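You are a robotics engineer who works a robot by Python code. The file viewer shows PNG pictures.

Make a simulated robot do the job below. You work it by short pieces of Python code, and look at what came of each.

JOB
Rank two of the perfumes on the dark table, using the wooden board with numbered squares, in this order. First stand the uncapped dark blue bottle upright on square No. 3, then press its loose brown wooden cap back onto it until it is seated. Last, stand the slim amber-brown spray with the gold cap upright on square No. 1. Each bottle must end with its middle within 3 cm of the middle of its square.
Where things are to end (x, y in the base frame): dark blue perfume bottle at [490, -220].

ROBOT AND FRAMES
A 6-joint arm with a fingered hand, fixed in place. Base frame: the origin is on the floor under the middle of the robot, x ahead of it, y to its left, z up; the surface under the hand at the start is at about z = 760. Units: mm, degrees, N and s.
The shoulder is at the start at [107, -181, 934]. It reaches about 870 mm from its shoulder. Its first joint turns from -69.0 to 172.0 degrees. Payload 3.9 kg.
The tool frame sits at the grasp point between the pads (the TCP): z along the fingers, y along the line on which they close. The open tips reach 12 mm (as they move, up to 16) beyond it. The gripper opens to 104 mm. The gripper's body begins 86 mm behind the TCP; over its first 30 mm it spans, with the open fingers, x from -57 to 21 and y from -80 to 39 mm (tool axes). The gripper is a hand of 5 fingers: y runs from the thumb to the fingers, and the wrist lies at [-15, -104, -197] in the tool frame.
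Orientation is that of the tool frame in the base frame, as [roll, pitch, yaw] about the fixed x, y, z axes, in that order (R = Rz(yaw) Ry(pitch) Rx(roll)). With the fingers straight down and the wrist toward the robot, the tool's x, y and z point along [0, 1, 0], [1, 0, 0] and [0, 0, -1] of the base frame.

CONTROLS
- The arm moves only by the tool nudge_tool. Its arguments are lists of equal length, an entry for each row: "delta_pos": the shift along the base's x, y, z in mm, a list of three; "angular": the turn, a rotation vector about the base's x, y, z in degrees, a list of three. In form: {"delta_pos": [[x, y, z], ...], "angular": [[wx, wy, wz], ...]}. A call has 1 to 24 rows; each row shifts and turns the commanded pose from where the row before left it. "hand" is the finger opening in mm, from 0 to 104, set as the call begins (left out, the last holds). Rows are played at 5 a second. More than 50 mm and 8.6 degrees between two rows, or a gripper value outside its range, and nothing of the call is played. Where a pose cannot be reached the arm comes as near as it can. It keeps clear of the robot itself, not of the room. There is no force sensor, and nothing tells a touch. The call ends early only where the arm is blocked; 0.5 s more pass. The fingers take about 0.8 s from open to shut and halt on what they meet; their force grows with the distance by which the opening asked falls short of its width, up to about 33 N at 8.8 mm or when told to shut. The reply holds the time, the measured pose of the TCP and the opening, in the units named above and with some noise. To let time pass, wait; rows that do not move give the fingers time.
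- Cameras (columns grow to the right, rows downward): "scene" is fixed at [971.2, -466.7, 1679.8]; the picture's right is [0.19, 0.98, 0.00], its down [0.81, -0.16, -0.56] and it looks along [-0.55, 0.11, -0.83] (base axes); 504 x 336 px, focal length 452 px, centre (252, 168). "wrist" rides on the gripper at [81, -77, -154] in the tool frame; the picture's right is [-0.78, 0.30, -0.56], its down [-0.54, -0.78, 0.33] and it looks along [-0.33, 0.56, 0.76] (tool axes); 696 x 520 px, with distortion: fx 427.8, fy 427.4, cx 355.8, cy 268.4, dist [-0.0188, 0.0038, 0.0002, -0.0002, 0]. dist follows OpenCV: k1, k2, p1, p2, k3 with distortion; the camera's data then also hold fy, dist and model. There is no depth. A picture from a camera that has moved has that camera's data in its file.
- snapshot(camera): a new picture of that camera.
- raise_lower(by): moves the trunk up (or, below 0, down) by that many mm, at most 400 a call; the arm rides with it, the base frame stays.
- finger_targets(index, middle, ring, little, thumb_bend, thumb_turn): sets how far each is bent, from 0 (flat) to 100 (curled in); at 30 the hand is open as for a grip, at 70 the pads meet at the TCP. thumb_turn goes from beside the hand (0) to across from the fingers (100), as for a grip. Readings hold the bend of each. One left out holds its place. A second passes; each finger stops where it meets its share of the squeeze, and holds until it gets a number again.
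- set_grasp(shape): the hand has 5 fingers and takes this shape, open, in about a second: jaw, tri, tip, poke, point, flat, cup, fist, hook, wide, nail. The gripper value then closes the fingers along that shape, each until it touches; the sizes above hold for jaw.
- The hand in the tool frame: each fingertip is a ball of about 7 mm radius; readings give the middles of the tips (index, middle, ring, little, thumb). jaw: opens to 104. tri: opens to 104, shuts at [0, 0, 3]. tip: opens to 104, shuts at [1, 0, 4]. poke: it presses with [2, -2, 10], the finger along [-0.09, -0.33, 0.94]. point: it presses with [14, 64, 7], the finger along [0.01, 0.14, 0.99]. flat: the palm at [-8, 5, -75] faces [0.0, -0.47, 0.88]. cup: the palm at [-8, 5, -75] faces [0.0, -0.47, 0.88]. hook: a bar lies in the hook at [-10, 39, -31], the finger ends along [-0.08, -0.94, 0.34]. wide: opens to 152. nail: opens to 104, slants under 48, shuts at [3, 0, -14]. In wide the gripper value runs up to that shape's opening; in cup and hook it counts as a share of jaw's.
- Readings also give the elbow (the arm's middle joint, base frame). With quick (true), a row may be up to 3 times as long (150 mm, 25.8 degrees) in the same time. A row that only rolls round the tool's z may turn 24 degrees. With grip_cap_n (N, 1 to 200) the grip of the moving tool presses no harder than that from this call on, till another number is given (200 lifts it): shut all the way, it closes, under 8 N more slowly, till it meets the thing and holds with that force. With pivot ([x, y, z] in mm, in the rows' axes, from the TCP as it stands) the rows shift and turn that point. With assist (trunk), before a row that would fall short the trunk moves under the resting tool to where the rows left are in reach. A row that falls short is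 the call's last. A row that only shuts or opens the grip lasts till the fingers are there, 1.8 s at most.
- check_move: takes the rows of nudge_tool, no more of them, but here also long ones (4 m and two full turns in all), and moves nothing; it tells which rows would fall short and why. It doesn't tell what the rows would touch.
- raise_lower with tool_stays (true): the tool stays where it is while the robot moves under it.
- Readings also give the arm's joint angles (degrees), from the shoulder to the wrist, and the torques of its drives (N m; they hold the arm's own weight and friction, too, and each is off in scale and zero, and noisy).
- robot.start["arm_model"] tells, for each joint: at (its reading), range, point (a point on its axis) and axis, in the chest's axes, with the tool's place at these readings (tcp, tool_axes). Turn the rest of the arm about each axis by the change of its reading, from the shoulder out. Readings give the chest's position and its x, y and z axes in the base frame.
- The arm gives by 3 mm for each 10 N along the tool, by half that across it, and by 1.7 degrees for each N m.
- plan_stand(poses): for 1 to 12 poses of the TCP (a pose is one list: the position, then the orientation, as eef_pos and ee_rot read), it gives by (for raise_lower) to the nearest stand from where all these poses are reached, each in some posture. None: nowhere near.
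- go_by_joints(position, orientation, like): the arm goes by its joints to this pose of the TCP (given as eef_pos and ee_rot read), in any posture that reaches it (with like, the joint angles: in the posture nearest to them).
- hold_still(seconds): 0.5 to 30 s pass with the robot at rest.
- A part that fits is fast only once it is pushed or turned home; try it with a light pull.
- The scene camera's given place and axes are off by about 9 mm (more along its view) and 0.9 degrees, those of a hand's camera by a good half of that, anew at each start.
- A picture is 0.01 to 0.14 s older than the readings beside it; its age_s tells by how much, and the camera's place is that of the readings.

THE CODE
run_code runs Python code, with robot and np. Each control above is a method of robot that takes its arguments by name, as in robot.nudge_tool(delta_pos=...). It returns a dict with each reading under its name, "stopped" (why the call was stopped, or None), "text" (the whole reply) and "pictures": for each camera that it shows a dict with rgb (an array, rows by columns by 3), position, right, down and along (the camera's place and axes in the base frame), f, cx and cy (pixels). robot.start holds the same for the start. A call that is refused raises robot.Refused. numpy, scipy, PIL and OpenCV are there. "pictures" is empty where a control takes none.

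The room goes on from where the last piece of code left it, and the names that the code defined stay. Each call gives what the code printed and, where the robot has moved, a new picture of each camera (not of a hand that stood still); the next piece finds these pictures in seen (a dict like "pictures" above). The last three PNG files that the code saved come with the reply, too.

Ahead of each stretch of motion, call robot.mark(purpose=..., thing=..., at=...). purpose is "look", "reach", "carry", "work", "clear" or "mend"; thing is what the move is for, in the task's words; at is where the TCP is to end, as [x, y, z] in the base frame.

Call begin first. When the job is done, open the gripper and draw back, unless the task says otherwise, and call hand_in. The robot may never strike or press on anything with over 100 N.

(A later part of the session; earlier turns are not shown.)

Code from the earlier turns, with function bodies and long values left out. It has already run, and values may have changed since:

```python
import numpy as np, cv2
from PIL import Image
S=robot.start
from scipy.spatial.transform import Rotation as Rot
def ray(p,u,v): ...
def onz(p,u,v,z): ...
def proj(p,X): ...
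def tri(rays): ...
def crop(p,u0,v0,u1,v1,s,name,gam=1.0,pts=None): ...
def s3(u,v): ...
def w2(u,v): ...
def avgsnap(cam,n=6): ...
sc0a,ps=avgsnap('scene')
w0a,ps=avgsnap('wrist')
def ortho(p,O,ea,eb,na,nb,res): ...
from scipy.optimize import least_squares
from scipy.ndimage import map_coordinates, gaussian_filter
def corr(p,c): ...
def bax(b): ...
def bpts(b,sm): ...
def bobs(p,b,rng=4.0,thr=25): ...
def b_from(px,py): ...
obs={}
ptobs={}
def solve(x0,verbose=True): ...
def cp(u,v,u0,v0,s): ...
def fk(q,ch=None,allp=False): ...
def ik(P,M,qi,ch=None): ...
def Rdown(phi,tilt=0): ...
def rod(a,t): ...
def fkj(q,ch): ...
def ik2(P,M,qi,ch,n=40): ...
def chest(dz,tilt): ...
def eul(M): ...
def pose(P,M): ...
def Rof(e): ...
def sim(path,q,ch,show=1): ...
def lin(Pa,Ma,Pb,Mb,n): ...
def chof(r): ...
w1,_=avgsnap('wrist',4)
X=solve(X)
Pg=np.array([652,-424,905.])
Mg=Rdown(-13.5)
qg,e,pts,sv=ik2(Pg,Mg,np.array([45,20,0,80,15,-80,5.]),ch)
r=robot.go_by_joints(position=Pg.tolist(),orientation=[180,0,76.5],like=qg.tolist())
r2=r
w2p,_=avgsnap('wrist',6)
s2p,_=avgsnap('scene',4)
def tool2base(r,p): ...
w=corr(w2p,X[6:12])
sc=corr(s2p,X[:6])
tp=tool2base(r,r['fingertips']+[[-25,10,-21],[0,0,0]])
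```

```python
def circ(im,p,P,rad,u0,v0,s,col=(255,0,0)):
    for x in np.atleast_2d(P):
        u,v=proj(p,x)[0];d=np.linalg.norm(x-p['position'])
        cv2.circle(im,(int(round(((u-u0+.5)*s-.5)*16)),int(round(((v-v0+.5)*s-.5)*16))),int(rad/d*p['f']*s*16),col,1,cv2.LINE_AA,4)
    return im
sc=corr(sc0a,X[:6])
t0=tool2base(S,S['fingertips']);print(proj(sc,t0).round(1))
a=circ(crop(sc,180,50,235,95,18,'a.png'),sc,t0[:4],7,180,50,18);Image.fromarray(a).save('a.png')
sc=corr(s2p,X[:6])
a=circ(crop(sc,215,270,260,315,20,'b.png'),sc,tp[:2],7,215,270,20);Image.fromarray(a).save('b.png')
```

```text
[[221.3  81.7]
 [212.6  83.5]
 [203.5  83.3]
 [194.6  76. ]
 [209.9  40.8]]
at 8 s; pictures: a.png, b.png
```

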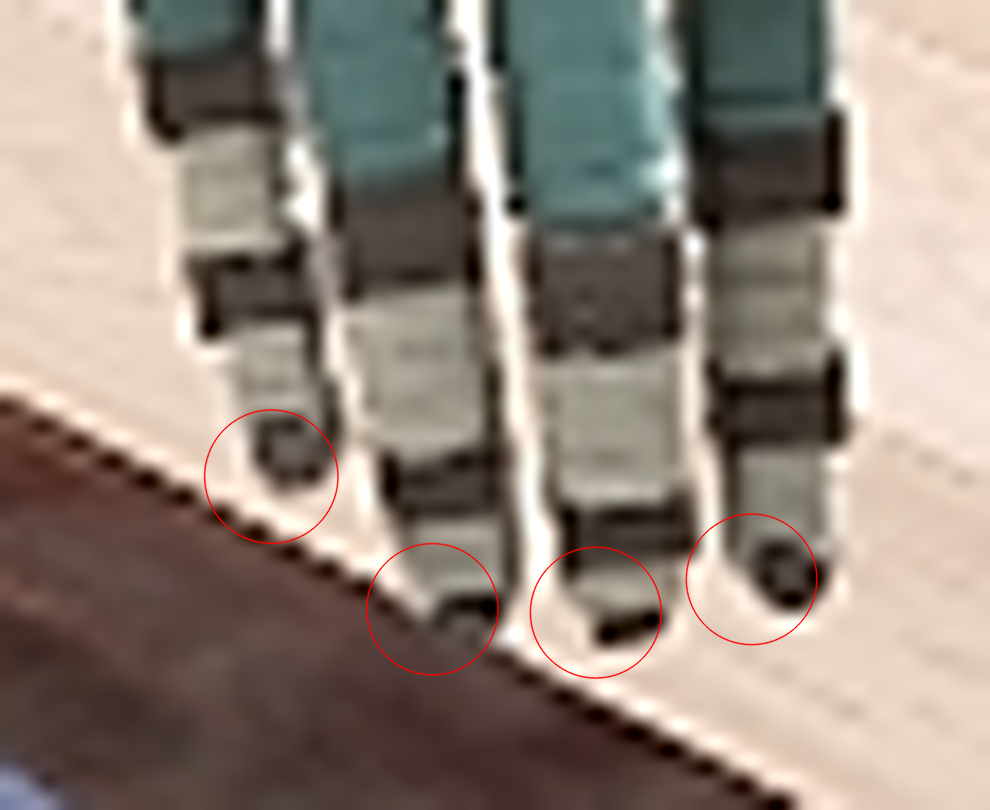

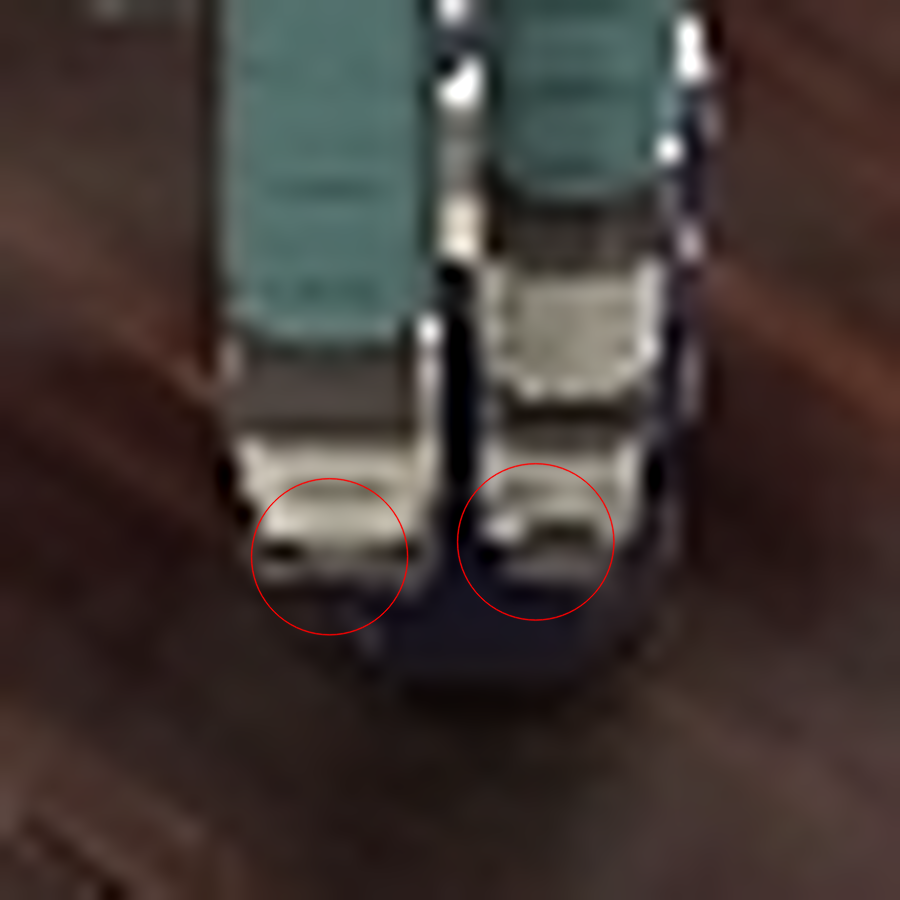

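```python
known=[]  # (picture, cam, world point, uv, sigma)
known+=[(w2p,'w',tp[0],cp(270,437,335,205,10),1.5),(w2p,'w',tp[1],cp(527,627,335,205,10),1.5),(w2p,'w',tp[4],np.array([286,512.]),4)]
known+=[(w0a,'w',t0[0],cp(281,415,335,205,9),1.5),(w0a,'w',t0[1],cp(502,583,335,205,9),1.5),(w0a,'w',t0[2],cp(755,703,335,205,9),1.5)]
known+=[(sc0a,'s',t0[0],cp(780,555,180,50,18),1.),(sc0a,'s',t0[1],cp(622,585,180,50,18),1.),(sc0a,'s',t0[2],cp(460,588,180,50,18),1.),(sc0a,'s',t0[3],cp(288,440,180,50,18),1.)]
known+=[(s2p,'s',tp[0],cp(555,520,215,270,20),1.2),(s2p,'s',tp[1],cp(338,525,215,270,20),1.2)]
ptobs['nozzle0']['o'].append((w2p,'w',cp(848,466,190,305,8),.6))
def solve(x0,verbose=True,useknown=True,sp=(0.4,0.06)):
    names=list(ptobs)
    wp=[]
    for p,c,o in obs.values():
        if c=='w' and not any(p is a for a in wp): wp.append(p)
    for nm in names:
        for p,c,uv,sg in ptobs[nm]['o']:
            if c=='w' and not any(p is a for a in wp): wp.append(p)
    wi={id(p):i for i,p in enumerate(wp)};n0=20+3*len(names)
    def cam(x,p,c,noise=True):
        if c=='s': return corr(p,x[:6])
        i=wi.get(id(p));return corr(p,x[6:12]+(x[n0+6*i:n0+6*i+6] if noise and i is not None else 0))
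    def res(x):
        cs,cw,b=x[:6],x[6:12],x[12:20]
        r=[cs[:2]/6,cs[2:3]/10,cs[3:]/.6,cw[:3]/4,cw[3:]/.35,[(b[2]-772)/5],(b[:2]-[490,-220])/4]
        r.append((x[n0:].reshape(-1,6)/np.repeat(sp,3)).ravel())
        for k,(p,c,o) in obs.items():
            d=((proj(cam(x,p,c),bpts(b,o[:,:5]))-o[:,5:7])*o[:,7:9]).sum(1)
            r.append(d/(0.3 if c=='s' else 0.5))
        for i,nm in enumerate(names):
            Xp=x[20+3*i:23+3*i]
            for p,c,uv,sg in ptobs[nm]['o']: r.append((proj(cam(x,p,c),Xp)[0]-uv)/sg)
            if 'z' in ptobs[nm]: r.append([(Xp[2]-ptobs[nm]['z'][0])/ptobs[nm]['z'][1]])
        if useknown:
            for p,c,Xp,uv,sg in known: r.append((proj(cam(x,p,c,False),Xp)[0]-uv)/sg)
        return np.concatenate(r)
    xi=list(x0[:20])
    for nm in names:
        xi+=list(tri([ray(corr(p,x0[:6] if c=='s' else x0[6:12]),*uv) for p,c,uv,sg in ptobs[nm]['o']])[0])
    s=least_squares(res,np.r_[xi,np.zeros(6*len(wp))],loss='soft_l1',x_scale='jac')
    x=s.x;sd=np.sqrt(np.diag(np.linalg.inv(s.jac.T@s.jac)))
    if verbose:
        np.set_printoptions(suppress=True,linewidth=160)
        print('cost',round(s.cost,1));print('scene',x[:6].round(2),sd[:6].round(2));print('wrist',x[6:12].round(2),sd[6:12].round(2));print('board',x[12:20].round(2),sd[12:20].round(2))
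        print('pose noise',x[n0:].reshape(-1,6).round(2).tolist())
        for k,(p,c,o) in obs.items():
            d=((proj(cam(x,p,c),bpts(x[12:20],o[:,:5]))-o[:,5:7])*o[:,7:9]).sum(1)
            print(k,len(o),'med|r|',np.median(abs(d)).round(2),'rms',d.std().round(2))
        for i,nm in enumerate(names):
            Xp=x[20+3*i:23+3*i]
            print(nm,Xp.round(1),sd[20+3*i:23+3*i].round(1),[(proj(cam(x,p,c),Xp)[0]-uv).round(1).tolist() for p,c,uv,sg in ptobs[nm]['o']])
        print('known',[(proj(cam(x,p,c,False),Xp)[0]-uv).round(1).tolist() for p,c,Xp,uv,sg in known])
    return x
Xa=solve(X,useknown=False);X=solve(X)
```

```text
cost 8.4
scene [ 1.36 -0.77  7.78 -0.26  0.17 -0.22] [3.37 3.77 4.55 0.13 0.15 0.18]
wrist [ 4.37 -3.34  2.23 -0.51  0.33 -0.04] [3.34 4.04 3.31 0.14 0.12 0.18]
board [ 483.51 -219.55  771.31   45.     94.45   95.33   40.68   33.49] [4.24 2.85 3.69 0.21 0.26 0.27 0.12 0.1 ]
pose noise [[0.05, 0.13, 0.07, -0.01, 0.01, -0.04], [-0.0, -0.17, -0.04, 0.0, 0.0, 0.04], [-0.02, 0.01, -0.0, -0.0, -0.0, 0.0]]
sc0 240 med|r| 0.03 rms 0.04
w0 157 med|r| 0.03 rms 0.04
w1 189 med|r| 0.03 rms 0.06
nozzle0 [ 657.1 -426.9  850.8] [3.9 2.8 3.8] [[0.0, 0.0], [0.1, 0.0], [-0.0, 0.0]]
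cap0 [ 525.9 -458.2  796.8] [3.9 2.8 4. ] [[-0.1, -0.0], [-0.1, -0.1]]
known [[2.7, -6.1], [2.4, -7.7], [7.4, -10.0], [2.4, -3.0], [2.4, -5.9], [1.9, -4.2], [-0.6, 0.3], [-0.5, 0.5], [-0.5, 0.1], [0.2, 1.0], [0.3, -1.2], [0.9, -0.7]]
cost 13.8
scene [ 1.66  0.04  7.56 -0.25  0.17 -0.32] [2.12 1.99 2.1  0.12 0.13 0.15]
wrist [ 5.54 -5.8   2.74 -0.45  0.37 -0.14] [0.57 0.7  1.33 0.12 0.11 0.15]
board [ 485.38 -219.96  773.96   45.1    94.16   95.09   40.56   33.4 ] [1.03 0.86 1.38 0.17 0.25 0.26 0.11 0.09]
pose noise [[0.27, 0.19, -0.06, -0.0, 0.02, -0.04], [-0.09, -0.16, 0.06, -0.01, -0.0, 0.03], [-0.09, 0.07, -0.03, -0.01, -0.01, 0.0]]
sc0 240 med|r| 0.03 rms 0.04
w0 157 med|r| 0.03 rms 0.04
w1 189 med|r| 0.03 rms 0.06
nozzle0 [ 659.2 -426.6  853.6] [0.9 0.9 1.6] [[0.1, 0.2], [0.3, -0.1], [-0.1, 0.1]]
cap0 [ 528.2 -457.8  799.5] [1.2 1.1 2. ] [[-0.1, -0.0], [-0.1, -0.1]]
known [[0.1, -0.8], [-0.1, -2.5], [3.2, -2.0], [-0.1, 2.3], [-0.1, -0.7], [-0.5, 1.0], [-0.6, -0.0], [-0.4, 0.1], [-0.5, -0.2], [0.2, 0.6], [-0.0, -1.6], [0.6, -1.2]]
at 8 s; pictures: none, as the robot has not moved
```

```python
def octa(c,yaw,a,b,ca,cb,z):
    t=np.radians(yaw);u=np.array([np.cos(t),np.sin(t)]);v=np.array([-np.sin(t),np.cos(t)])
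    L=[(a-ca,b),(a,b-cb),(a,-b+cb),(a-ca,-b),(-a+ca,-b),(-a,-b+cb),(-a,b-cb),(-a+ca,b)]
    return np.array([np.r_[np.array(c[:2])+i*u+j*v,z] for i,j in L])
w=corr(w2p,X[6:12]);wA=corr(w0a,X[6:12]);sc=corr(sc0a,X[:6])
top={0:(575,160),1:(712,120),2:(955,268),3:(1000,415),4:(795,905),5:(660,968),6:(378,805),7:(326,650)}
bot={7:(95,705),6:(135,845)}
topA={7:(345,240),6:(352,285),5:(432,378),4:(495,385),3:(587,305),2:(583,255),0:(450,138)}
botA={6:(205,450),5:(275,525),4:(325,530)}
def f(x):
    T=octa(x[:2],*x[2:7],x[7]);B=octa(x[:2],*x[2:7],x[8])
    r=[proj(w,T[k])[0]-cp(*v,190,305,8) for k,v in top.items()]+[proj(w,B[k])[0]-cp(*v,190,305,8) for k,v in bot.items()]
    r+=[proj(wA,T[k])[0]-cp(*v,280,110,7) for k,v in topA.items()]+[proj(wA,B[k])[0]-cp(*v,280,110,7) for k,v in botA.items()]
    r+=[proj(w,np.r_[x[:2],x[9]])[0]-cp(848,466,190,305,8),proj(wA,np.r_[x[:2],x[9]])[0]-cp(543,186,280,110,7)]
    return np.concatenate(r)
s=least_squares(f,[659,-426,-13,28,20,8,8,826,762,853]);bb=s.x;print(bb.round(1),s.fun.round(1))
def drawpoly(im,p,P,u0,v0,s,col=(0,255,0),closed=True):
    uv=((proj(p,P)-[u0,v0]+.5)*s-.5)*16;cv2.polylines(im,[uv.round().astype(np.int32)],closed,col,1,cv2.LINE_AA,4);return im
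def ring(c,r,z,n=40):
    t=np.linspace(0,2*np.pi,n,endpoint=False);return np.stack([c[0]+r*np.cos(t),c[1]+r*np.sin(t),np.full(n,z)],1)
a=crop(w,190,305,330,440,8,'a.png',0.55)
for z in bb[7:9]:drawpoly(a,w,octa(bb[:2],*bb[2:7],z),190,305,8)
drawpoly(a,w,ring(bb,6,bb[9]),190,305,8,(255,0,0));drawpoly(a,w,ring(bb,8,bb[9]-14),190,305,8,(255,0,0));drawpoly(a,w,ring(bb,8,bb[9]-20),190,305,8,(255,128,0))
Image.fromarray(a).save('a.png')
Mw=Rof(r2['ee_rot']);o,d=ray(w,*cp(722,692,330,200,6));o=(o-r2['eef_pos'])@Mw;d=d@Mw
for xx in(-17,-19,-21):print('ring knuckle side',(o+d*(xx-o[0])/d[0]).round(1))
```

```text
[ 660.1 -427.7  -15.    27.7   19.6    8.1    8.1  825.7  769.   851.7] [ 0.6 -0.4  0.4  0.3 -0.   0.6 -0.1 -0.   0.2 -1.3 -0.7 -1.6 -0.6  0.2  0.1 -1.3 -1.   2.  -1.4  2.1  0.4 -0.9  0.4  0.3  0.9  0.4 -0.8  1.3  0.1 -0.5 -0.5
 -0.4  0.5  1.3  0.4 -1.7  1.6 -0.   1.5  0.7  0.1 -0.2  0.6  1.1]
ring knuckle side [-17.   20.4 -41.8]
ring knuckle side [-19.   22.3 -39.5]
ring knuckle side [-21.   24.1 -37.1]
at 8 s; pictures: a.png
```

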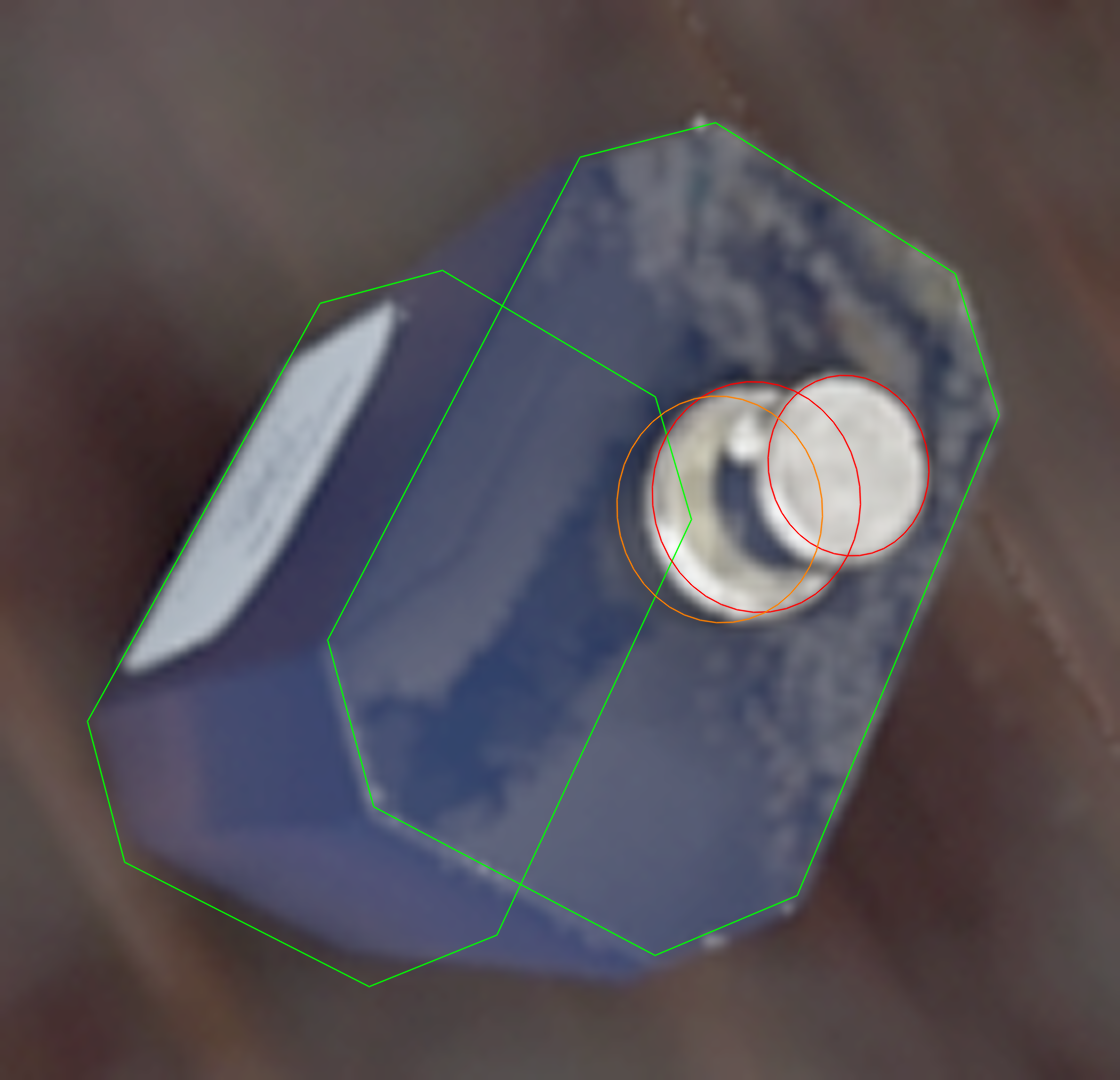

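```python
wB=corr(w1,X[6:12])
def hp(im,s=6):
    g=im.astype(float).mean(2);g=np.log(g+10);return gaussian_filter(g,1.5)-gaussian_filter(g,s)
def zscan(pa,pb,c,half,zs,res=.5,s=8):
    out=[]
    for z in zs:
        n=int(2*half/res);Oo=np.array([c[0]-half,c[1]-half,z])
        a=hp(ortho(pa,Oo,np.array([1,0,0]),np.array([0,1,0]),n,n,res),s);b=hp(ortho(pb,Oo,np.array([1,0,0]),np.array([0,1,0]),n,n,res),s)
        out.append(np.corrcoef(a.ravel(),b.ravel())[0,1])
    k=int(np.argmax(out));return zs[k],round(out[k],2)
zs=np.arange(752,782,.25)
for nm,uv in(('test3',(195,140)),('test1',(218,118))):
    c=onz(sc,*uv,762);print(nm,c.round(),zscan(sc,wB,c,22,zs),zscan(sc,wA,c,14,zs))
for c in((485,-220),(420,-290)):print('board',zscan(sc,wB,c,50,zs),zscan(wA,wB,c,50,zs))
for c in((460,-400),(580,-300),(420,-470),(640,-250)):print('table',c,zscan(sc,wB,c,40,zs),zscan(sc,wA,c,40,zs),zscan(wA,wB,c,40,zs))
```

```text
test3 [ 251. -471.  762.] (np.float64(762.0), np.float64(0.85)) (np.float64(761.5), np.float64(0.83))
test1 [ 189. -403.  762.] (np.float64(762.0), np.float64(0.55)) (np.float64(760.25), np.float64(0.19))
board (np.float64(774.0), np.float64(0.8)) (np.float64(776.5), np.float64(0.93))
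board (np.float64(774.0), np.float64(0.81)) (np.float64(776.0), np.float64(0.89))
table (460, -400) (np.float64(761.5), np.float64(0.95)) (np.float64(761.25), np.float64(0.94)) (np.float64(759.25), np.float64(0.96))
table (580, -300) (np.float64(761.5), np.float64(0.95)) (np.float64(761.25), np.float64(0.95)) (np.float64(760.5), np.float64(0.97))
table (420, -470) (np.float64(761.75), np.float64(0.96)) (np.float64(761.0), np.float64(0.96)) (np.float64(758.5), np.float64(0.98))
table (640, -250) (np.float64(761.5), np.float64(0.96)) (np.float64(761.25), np.float64(0.96)) (np.float64(761.25), np.float64(0.97))
at 8 s; pictures: none, as the robot has not moved
```

```python
from scipy.interpolate import CubicSpline, PchipInterpolator
CMD={'P':Pg.copy(),'M':Mg.copy()}
def rows_of(path):
    P,M=CMD['P'],CMD['M'];dp=[];da=[]
    for p,m in path:
        dp.append((np.array(p)-P).round(3).tolist());da.append(np.degrees(Rot.from_matrix(m@M.T).as_rotvec()).round(4).tolist());P,M=np.array(p),m
    return dp,da
def play(path,**kw):
    dp,da=rows_of(path)
    r=robot.nudge_tool(delta_pos=dp,angular=da,**kw)
    CMD['P'],CMD['M']=np.array(path[-1][0],float),path[-1][1]
    err=np.array(r['eef_pos'])-CMD['P'];ae=np.degrees(Rot.from_matrix(Rof(r['ee_rot'])@CMD['M'].T).as_rotvec())
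    print('t',r['time_s'],'stopped',r['stopped'],'pos',r['eef_pos'],'err',err.round(1),ae.round(2),'gap',r['finger_gap'],'q',r['joint angles'],'elbow',r['elbow'])
    return r
def still(n=1,**kw): return play([(CMD['P'].copy(),CMD['M'])]*n,**kw)
def ease(t): return t*t*(3-2*t)
def sstep(t,a,b): return ease(np.clip((t-a)/(b-a),0,1))
def phi_of(M): return np.degrees(np.arctan2(M[1,1],M[0,1]))
def curve(Pb,phib,n,xy=(0,1),zf=None,rot=None):
    Pa=CMD['P'];pa=phi_of(CMD['M']);out=[];rot=rot or xy
    for t in np.linspace(0,1,n+1)[1:]:
        f=sstep(t,*xy);p=Pa+(np.array(Pb,float)-Pa)*f
        p[2]=Pa[2]+(Pb[2]-Pa[2])*ease(t) if zf is None else zf(t)
        out.append((p,Rdown(pa+(phib-pa)*sstep(t,*rot))))
    return out
def chk(path,r):
    dp,da=rows_of(path);print('max step',np.linalg.norm(dp,axis=1).max().round(1),np.linalg.norm(da,axis=1).max().round(1))
    print(robot.check_move(delta_pos=dp,angular=da)['text'])
path=curve([659.7,-427.3,806],-15,7,xy=(0,.5));chk(path,r)
r=play(path,hand=88)
```

```text
max step 21.1 0.6
every row is in reach
fingertips at the last pose, as now bent (base frame): [[718.0, -434.0, 803.0], [714.0, -451.0, 802.0], [646.0, -450.0, 861.0], [643.0, -460.0, 868.0], [602.0, -412.0, 804.0]]
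t 10.3 stopped None pos [659.7, -428.1, 805.5] err [ 0.  -0.8 -0.5] [0. 0. 0.] gap 89.7 q [48.5, 18.0, 0.0, 49.1, 10.3, -58.5, 3.6] elbow [270.2, -285.9, 1004.1]
at 10 s; pictures: scene, wrist
```

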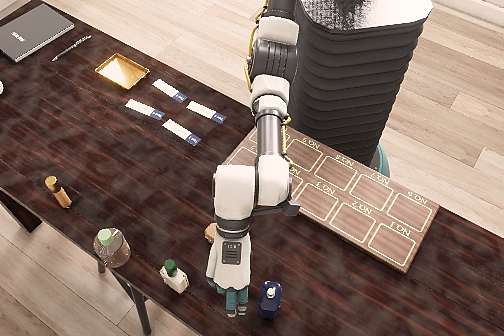

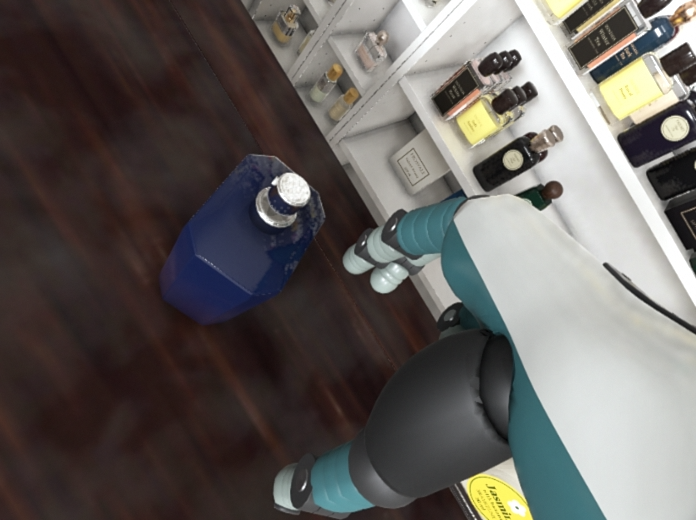

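```python
r3=r;print(r['text'])
w3p,_=avgsnap('wrist',6);s3p,_=avgsnap('scene',4)
w=corr(w3p,X[6:12]);sc=corr(s3p,X[:6])
crop(w,150,140,340,335,6,'a.png',0.55)
crop(sc,195,230,305,330,10,'b.png',0.7)
d=np.abs(s3p['rgb'].astype(int)-sc0a['rgb']).max(2);Image.fromarray(np.clip(d*3,0,255).astype(np.uint8)).resize((1008,672)).save('c.png')
```

```text
time_s: 10.3
eef_pos: [659.7, -428.1, 805.5]
ee_rot: [-180.0, 0.0, 75.0]
finger_gap: 89.7
shape: tri
bend: [36.0, 36.0, 95.0, 96.0, 36.0, 98.0]
fingertips: [[8.9, 51.0, 4.2], [-9.2, 50.9, 3.1], [-25.5, -6.2, -55.6], [-35.7, -7.9, -62.0], [-0.4, -51.3, 3.3]]
joint angles: [48.5, 18.0, 0.0, 49.1, 10.3, -58.5, 3.6]
joint torques: [12.81, 6.54, -0.14, 7.8, -0.69, 0.88, 0.0]
elbow: [270.2, -285.9, 1004.1]
joints allow a turn about the tool's z of: [50.0, -30.0]
trunk travel left (down, up): [-311.0, 146.0]
chest position: [-11.5, -3.1, 1206.8]
chest axes: [[0.9982, 0.0002, -0.0596], [0.0, 1.0, 0.003], [0.0596, -0.003, 0.9982]]
at 10 s; pictures: a.png, b.png, c.png
```

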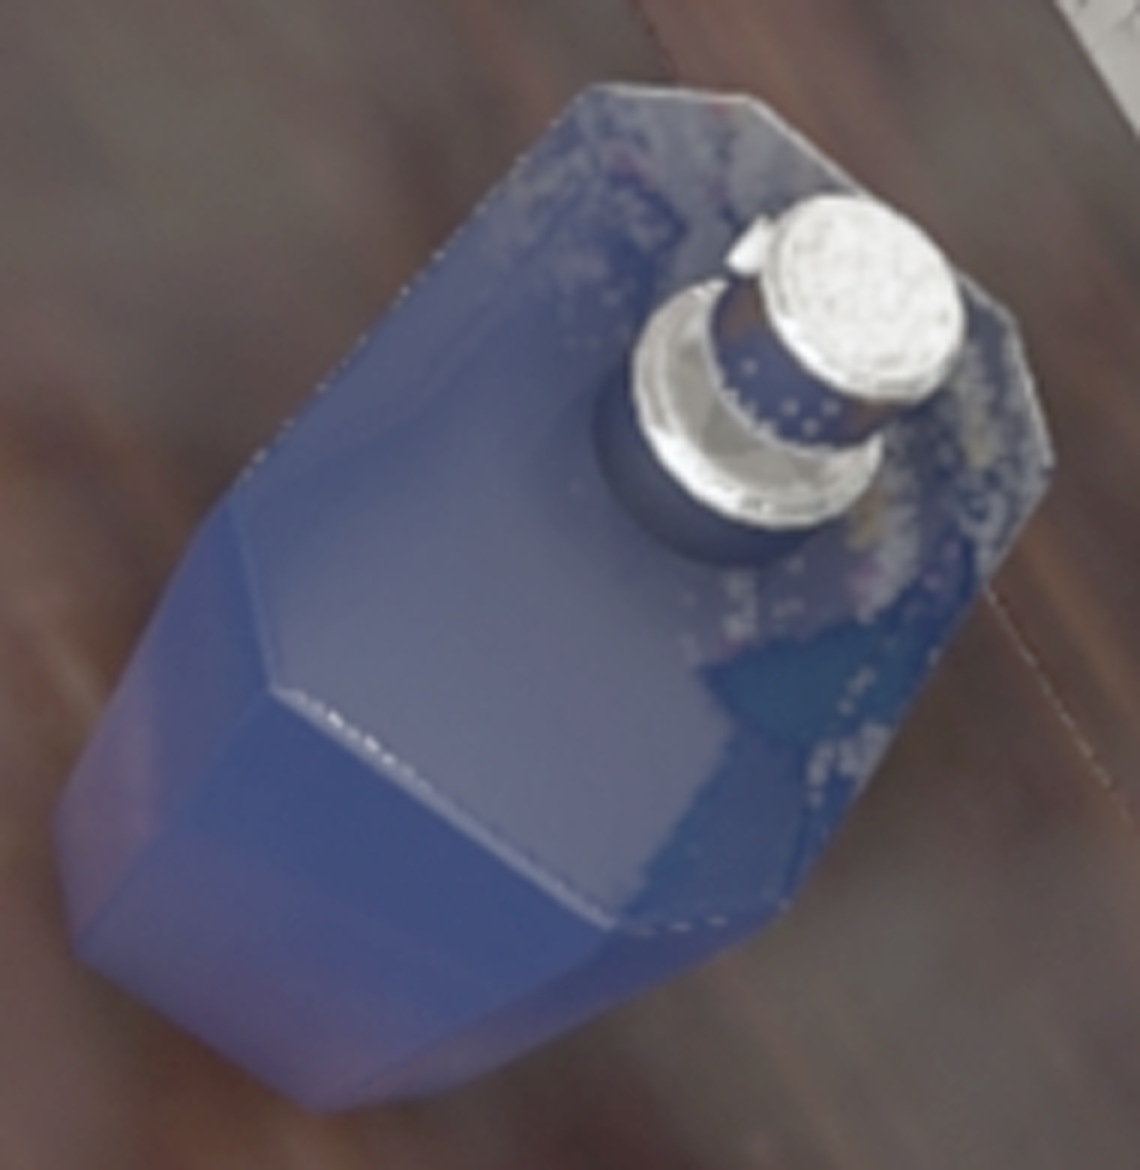

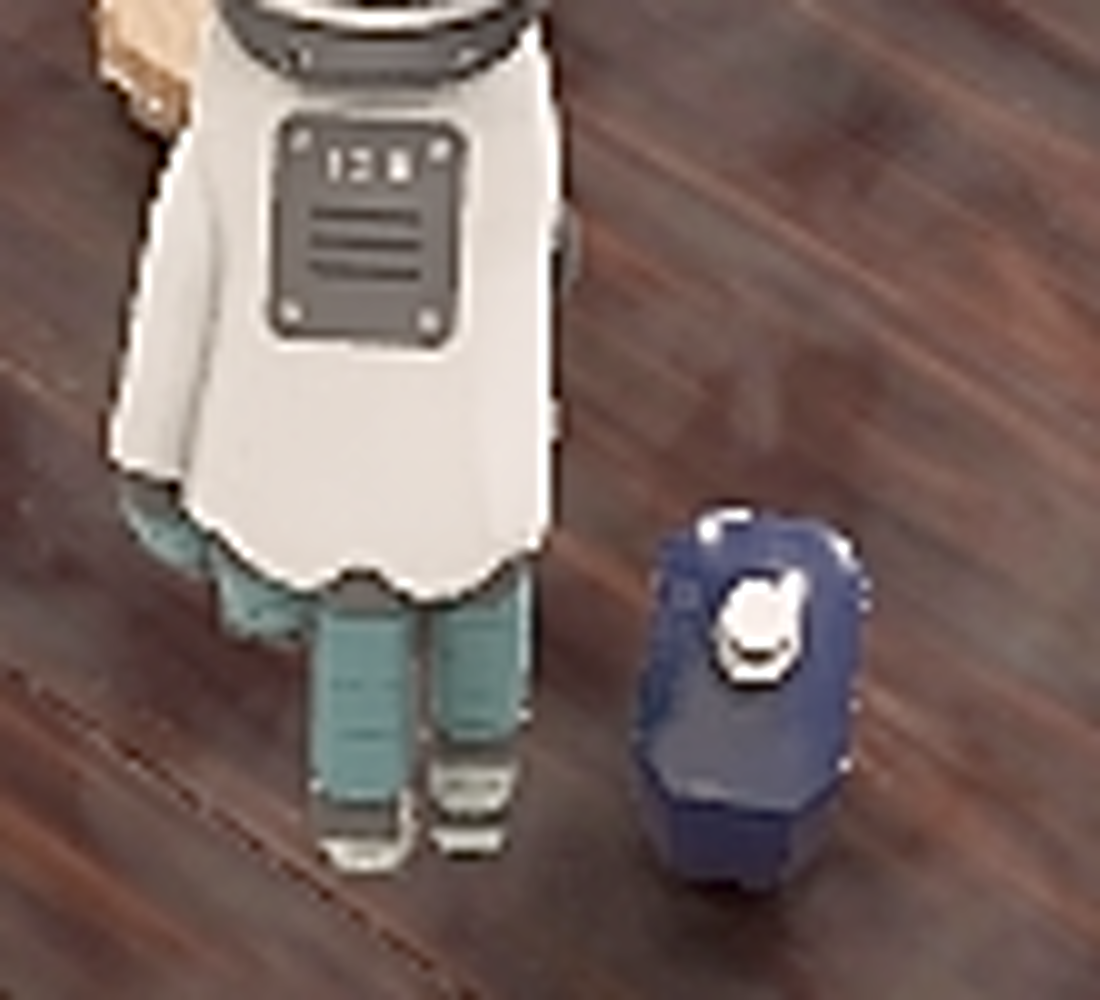

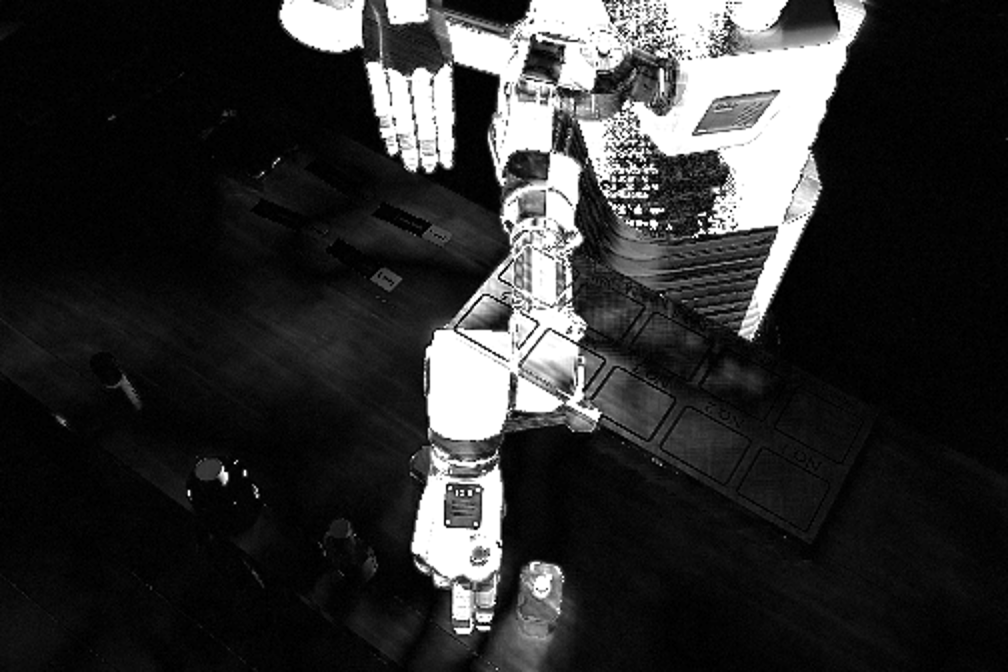

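```python
top3={0:(592,85),1:(752,97),2:(1015,315),3:(1053,465),4:(785,905),5:(612,925),6:(275,690),7:(230,505)}
bot3={7:(55,820),6:(78,955),5:(318,1110)}
def f(x):
    T=octa(x[:2],*x[2:7],x[7]);B=octa(x[:2],*x[2:7],x[8])
    r=[proj(w,T[k])[0]-cp(*v,150,140,6) for k,v in top3.items()]+[.3*(proj(w,B[k])[0]-cp(*v,150,140,6)) for k,v in bot3.items()]
    r+=[proj(w,np.r_[x[:2],x[9]])[0]-cp(866,292,150,140,6),3*(proj(sc,np.r_[x[:2],x[9]])[0]-cp(757,613,195,230,10))]
    r+=[2*(proj(sc,T[2])[0]-cp(672,803,195,230,10)),2*(proj(sc,T[1])[0]-cp(792,815,195,230,10))]
    return np.concatenate(r)
s=least_squares(f,[700,-370,-13,28,20,8,8,826,766,853]);b3=s.x;print(b3.round(1),s.fun.round(1))
a=crop(w,150,140,340,335,6,'a.png',0.55)
for z in b3[7:9]:drawpoly(a,w,octa(b3[:2],*b3[2:7],z),150,140,6)
for rr,dz,col in((6,0,(255,0,0)),(6,10,(255,0,0)),(8.3,11.5,(255,128,0)),(8.3,19,(255,128,0))):drawpoly(a,w,ring(b3,rr,b3[9]-dz),150,140,6,col)
Image.fromarray(a).save('a.png')
print('in tool',(np.r_[b3[:2],826]-r3['eef_pos'])@Rof(r3['ee_rot']))
```

```text
[ 697.8 -375.1  -19.5   28.1   19.5    7.9    8.1  826.6  772.6  851.8] [ 0.2 -0.2 -0.4 -0.  -1.1 -0.3 -0.2 -0.7  0.1  0.  -0.3  0.5 -0.1  0.1  0.2 -0.5 -1.  -0.8 -0.6 -0.1  0.9  1.   0.2 -0.  -1.5  0.4 -1.  -1.3 -0.9  0. ]
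in tool [ 61.04165922  23.1140307  -20.5       ]
at 10 s; pictures: a.png
```

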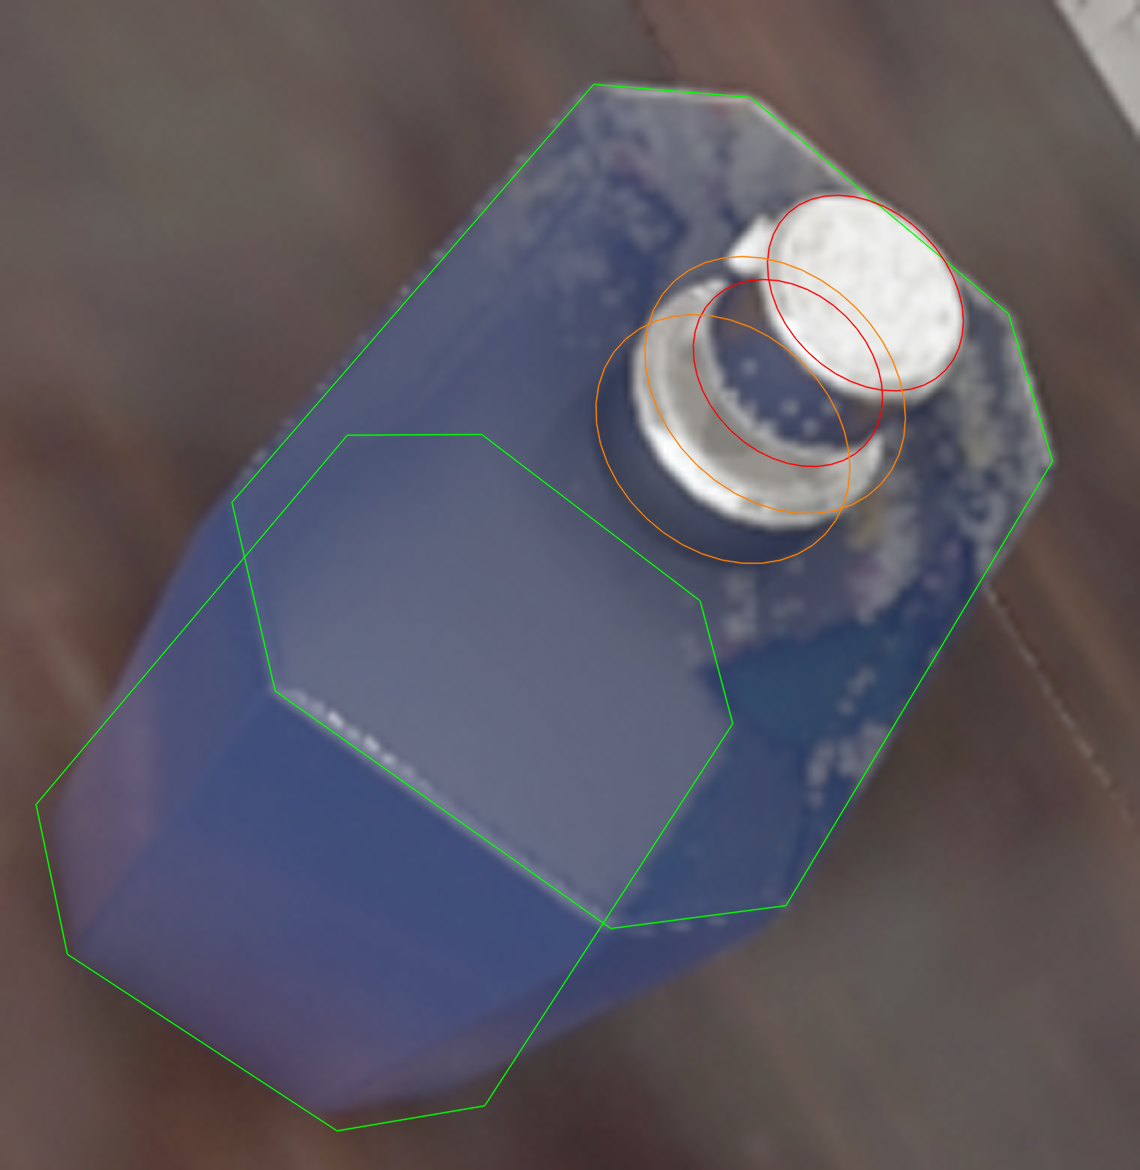

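```python
robot.mark(purpose="mend",thing="dark blue bottle",at=[698,-375,807])
Pa=CMD['P'].copy();Pb=np.array([697.8,-375.0,807.5]);Mb=Rdown(-19.5);dl=(Pb-Pa)@Mb
path=[]
for t in np.linspace(0,1,8)[1:]:
    path.append((Pa+Mb@np.array([dl[0]*sstep(t,.1,1),dl[1]*sstep(t,0,.55),dl[2]*ease(t)]),Rdown(-15-4.5*sstep(t,0,.6))))
print([((np.r_[b3[:2],826]-p)@m).round(0).tolist() for p,m in path]);chk(path,r)
r=play(path,hand=104)
```

```text
[[60.0, 20.0, -20.0], [55.0, 11.0, -20.0], [43.0, 3.0, -19.0], [29.0, 0.0, -19.0], [15.0, 0.0, -19.0], [4.0, 0.0, -19.0], [-0.0, 0.0, -18.0]]
max step 14.6 1.5
every row is in reach
fingertips at the last pose, as now bent (base frame): [[749.0, -383.0, 804.0], [743.0, -400.0, 804.0], [683.0, -396.0, 864.0], [678.0, -406.0, 870.0], [649.0, -358.0, 805.0]]
t 12.2 stopped None pos [698.6, -375.1, 806.9] err [ 0.8 -0.1 -0.6] [ 0.07  0.19 -0.1 ] gap 97.2 q [56.4, 10.7, 0.0, 35.7, -1.8, -52.9, 13.6] elbow [301.6, -243.4, 1033.6]
at 12 s; pictures: scene, wrist
```

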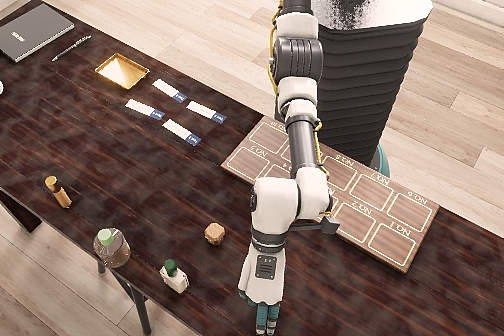

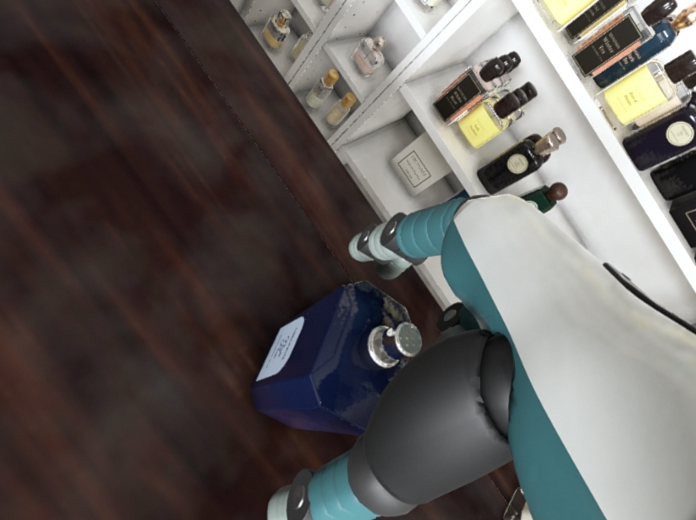

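```python
r4=r;print(r['fingertips'],r['bend'])
w4p,_=avgsnap('wrist',4);w=corr(w4p,X[6:12])
def drawbottle(a,w,b,u0,v0,s):
    drawpoly(a,w,octa(b[:2],*b[2:7],b[7]),u0,v0,s)
    for rr,dz,col in((6,0,(255,0,0)),(8.3,13,(255,128,0))):drawpoly(a,w,ring(b,rr,b[9]-dz),u0,v0,s,col)
a=crop(w,240,240,460,450,5,'a.png',0.55);drawbottle(a,w,b3,240,240,5);Image.fromarray(a).save('a.png')
```

```text
[[9.2, 58.2, 3.1], [-9.1, 58.7, 4.2], [-25.5, -6.2, -55.6], [-35.7, -7.9, -62.0], [-0.1, -58.8, 0.7]] [30.0, 30.0, 95.0, 96.0, 35.0, 98.0]
at 15 s; pictures: a.png
```

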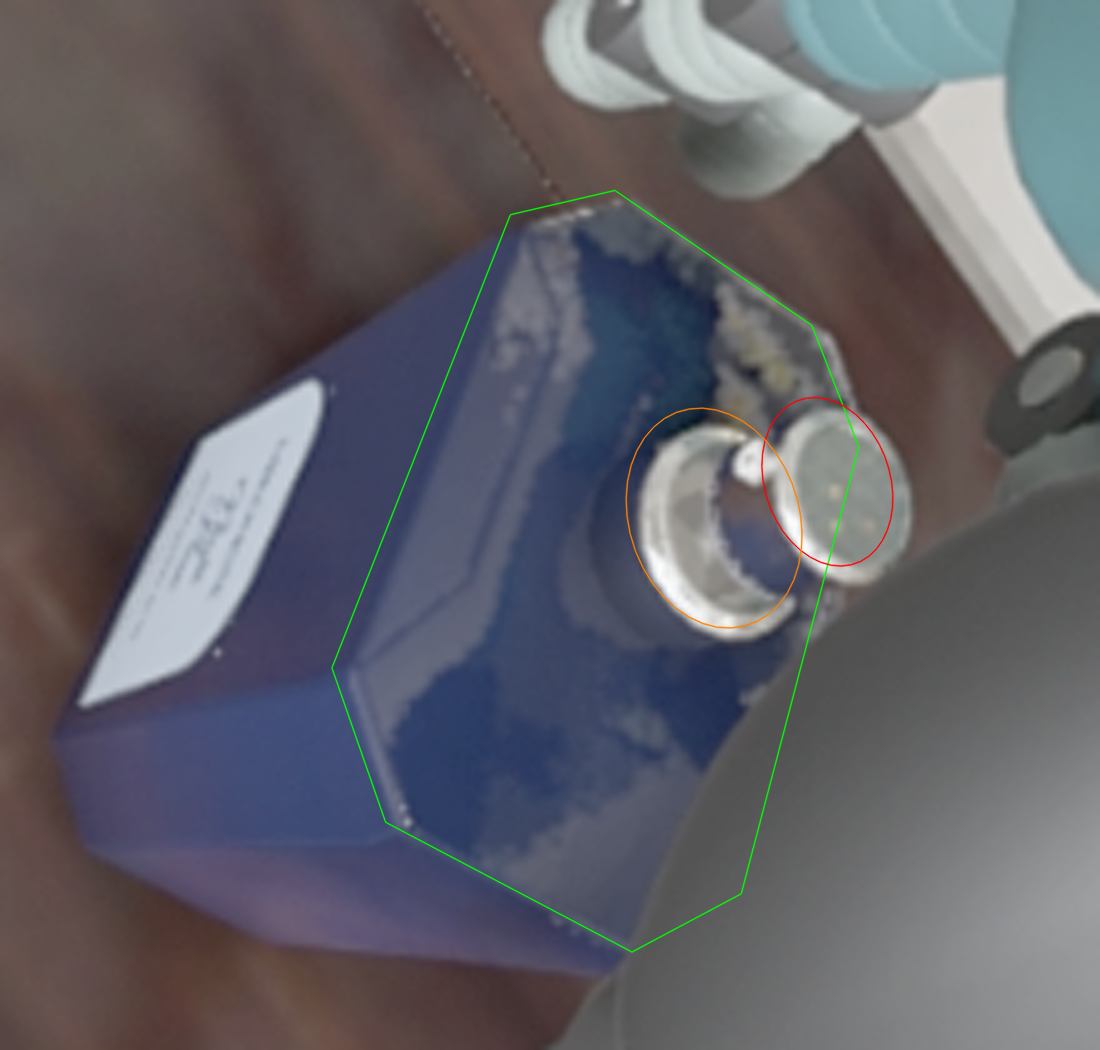

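```python
robot.mark(purpose="reach",thing="dark blue bottle",at=[698,-375,807])
r=still(1,hand=0,grip_cap_n=22);print(r['fingertips'],r['bend'],r['joint torques'])
```

```text
t 17.6 stopped None pos [697.8, -373.8, 807.7] err [0.  1.2 0.2] [ 0.07  0.19 -0.1 ] gap 46.4 q [56.3, 10.7, 0.0, 35.7, -1.8, -52.9, 13.6] elbow [301.6, -243.4, 1033.6]
[[9.3, 31.6, 3.8], [-7.9, 31.8, 3.8], [-25.8, -7.1, -61.1], [-35.6, -7.4, -65.9], [-0.5, -31.6, 2.7]] [51.0, 51.0, 99.0, 99.0, 55.0, 100.0] [14.72, 3.51, -0.09, 8.38, -0.88, 1.02, 0.07]
at 18 s; pictures: scene, wrist
```

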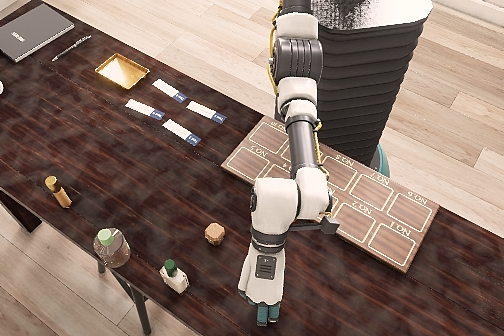

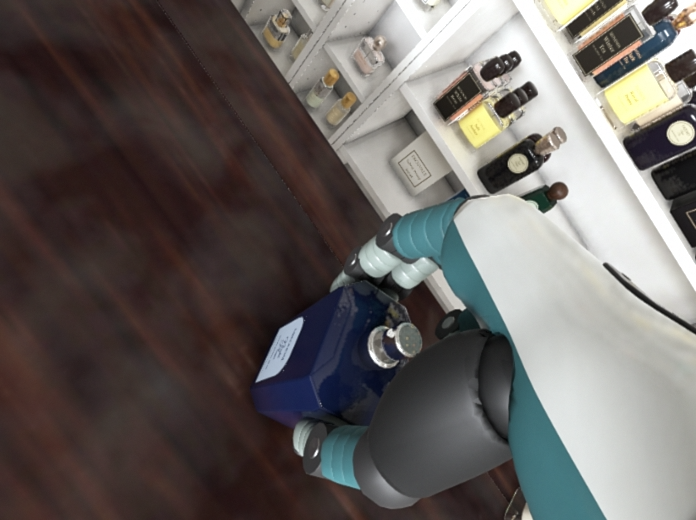

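```python
r5=r;w5p=seen['wrist']
robot.mark(purpose="carry",thing="dark blue bottle",at=[487,-220,820])
Pb=np.array([487.0,-220.5,829.]);za=CMD['P'][2]
zf=lambda t: za+(862-za)*sstep(t,0,.3)+(Pb[2]-862)*sstep(t,.68,1)
path=curve(Pb,45,20,xy=(.1,.92),zf=zf);chk(path,r)
ch=chof(r);_=sim(path,np.array(r['joint angles']),ch,4)
r=play(path);print(r['fingertips'],r['joint torques'])
```

```text
max step 23.8 5.9
every row is in reach
fingertips at the last pose, as now bent (base frame): [[503.0, -191.0, 825.0], [515.0, -203.0, 825.0], [500.0, -243.0, 890.0], [507.0, -251.0, 895.0], [464.0, -243.0, 826.0]]
   [ 698. -375.  812.] [ 57.  11.   0.  35.  -1. -53.  13.] e 0.0 elbow [ 305. -244. 1035.] sv 45
   [ 679. -361.  858.] [ 50.  12.   0.  56.   4. -67.   7.] e 0.0 elbow [ 284. -250. 1006.] sv 79
   [ 615. -315.  862.] [ 37.  14.   0.  83.  18. -80.  -7.] e 0.0 elbow [ 229. -262.  954.] sv 106
   [ 541. -260.  862.] [ 26.  16.   0. 102.  33. -90. -20.] e 0.0 elbow [ 177. -274.  924.] sv 89
   [ 491. -224.  844.] [ 19.  16.   0. 110.  40. -94. -30.] e 0.0 elbow [ 143. -272.  908.] sv 80
   [ 487. -220.  829.] [ 18.  15.   0. 109.  40. -93. -32.] e 0.0 elbow [ 136. -268.  904.] sv 82
t 22.1 stopped None pos [486.8, -221.3, 828.8] err [-0.2 -0.8 -0.2] [0.07 0.21 0.1 ] gap 45.2 q [18.1, 14.7, 0.0, 109.7, 39.4, -93.3, -31.7] elbow [136.5, -264.2, 905.3]
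[[9.3, 31.6, 3.8], [-7.9, 31.8, 3.8], [-25.2, -4.0, -66.3], [-36.6, -5.4, -71.1], [0.9, -31.8, 3.2]] [9.35, 4.15, -0.14, 7.64, -0.35, 0.88, 0.04]
at 22 s; pictures: scene, wrist
```

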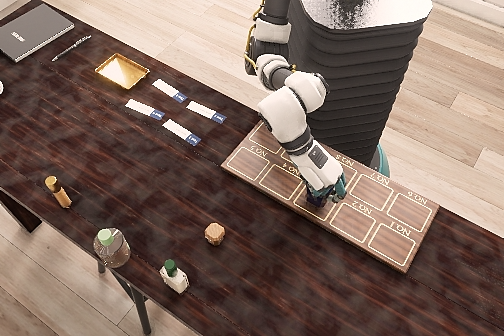

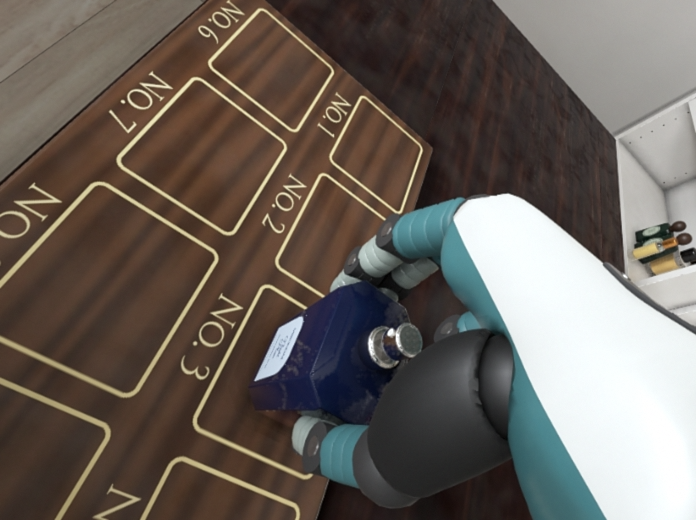

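```python
r6=r;w6p,_=avgsnap('wrist',4)
def visible(o,poly):
    m=np.array([cv2.pointPolygonTest(np.array(poly,np.float32),(float(u),float(v)),True)<-6 for u,v in o[:,5:7]]);return o[m]
o6=bobs(corr(w6p,X[6:12]),X[12:20]);o6=visible(o6,[(248,400),(275,318),(330,285),(385,212),(465,195),(696,195),(696,520),(330,480),(290,440)])
obs['w6']=(w6p,'w',o6)
X=solve(X,sp=(.6,.1))
A=crop(w5p,230,260,440,460,3,'a.png',.6);B=crop(w6p,230,260,440,460,3,'a.png',.6)
C=np.stack([A.mean(2),B.mean(2),B.mean(2)],2).astype(np.uint8)
Image.fromarray(np.hstack([A,B,C])).save('a.png')
```

```text
cost 15.1
scene [ 1.83 -0.07  8.63 -0.26  0.13 -0.32] [2.09 1.9  1.58 0.11 0.12 0.12]
wrist [ 5.52 -5.84  3.33 -0.43  0.38 -0.2 ] [0.46 0.58 0.98 0.11 0.08 0.14]
board [ 485.45 -220.75  774.26   45.11   94.02   94.94   40.5    33.35] [0.8  0.58 1.03 0.14 0.16 0.16 0.07 0.06]
pose noise [[0.47, 0.28, -0.1, -0.02, 0.05, 0.0], [-0.12, -0.23, 0.19, -0.04, 0.01, 0.07], [-0.09, -0.34, -0.04, 0.06, -0.02, -0.09], [-0.04, 0.23, -0.06, -0.03, -0.01, -0.0]]
sc0 240 med|r| 0.03 rms 0.04
w0 157 med|r| 0.03 rms 0.05
w1 189 med|r| 0.02 rms 0.05
w6 129 med|r| 0.02 rms 0.05
nozzle0 [ 659.2 -426.8  853.7] [0.9 0.9 1.5] [[0.1, 0.3], [0.1, -0.1], [-0.0, 0.1]]
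cap0 [ 528.2 -458.3  799.9] [1.2 1.  1.8] [[-0.1, -0.0], [-0.1, -0.1]]
known [[0.1, -0.6], [-0.1, -2.2], [2.6, -0.8], [-0.2, 2.5], [-0.0, -0.4], [-0.4, 1.3], [-0.4, -0.2], [-0.3, -0.0], [-0.3, -0.4], [0.4, 0.5], [0.2, -1.5], [0.7, -1.0]]
at 22 s; pictures: a.png
```

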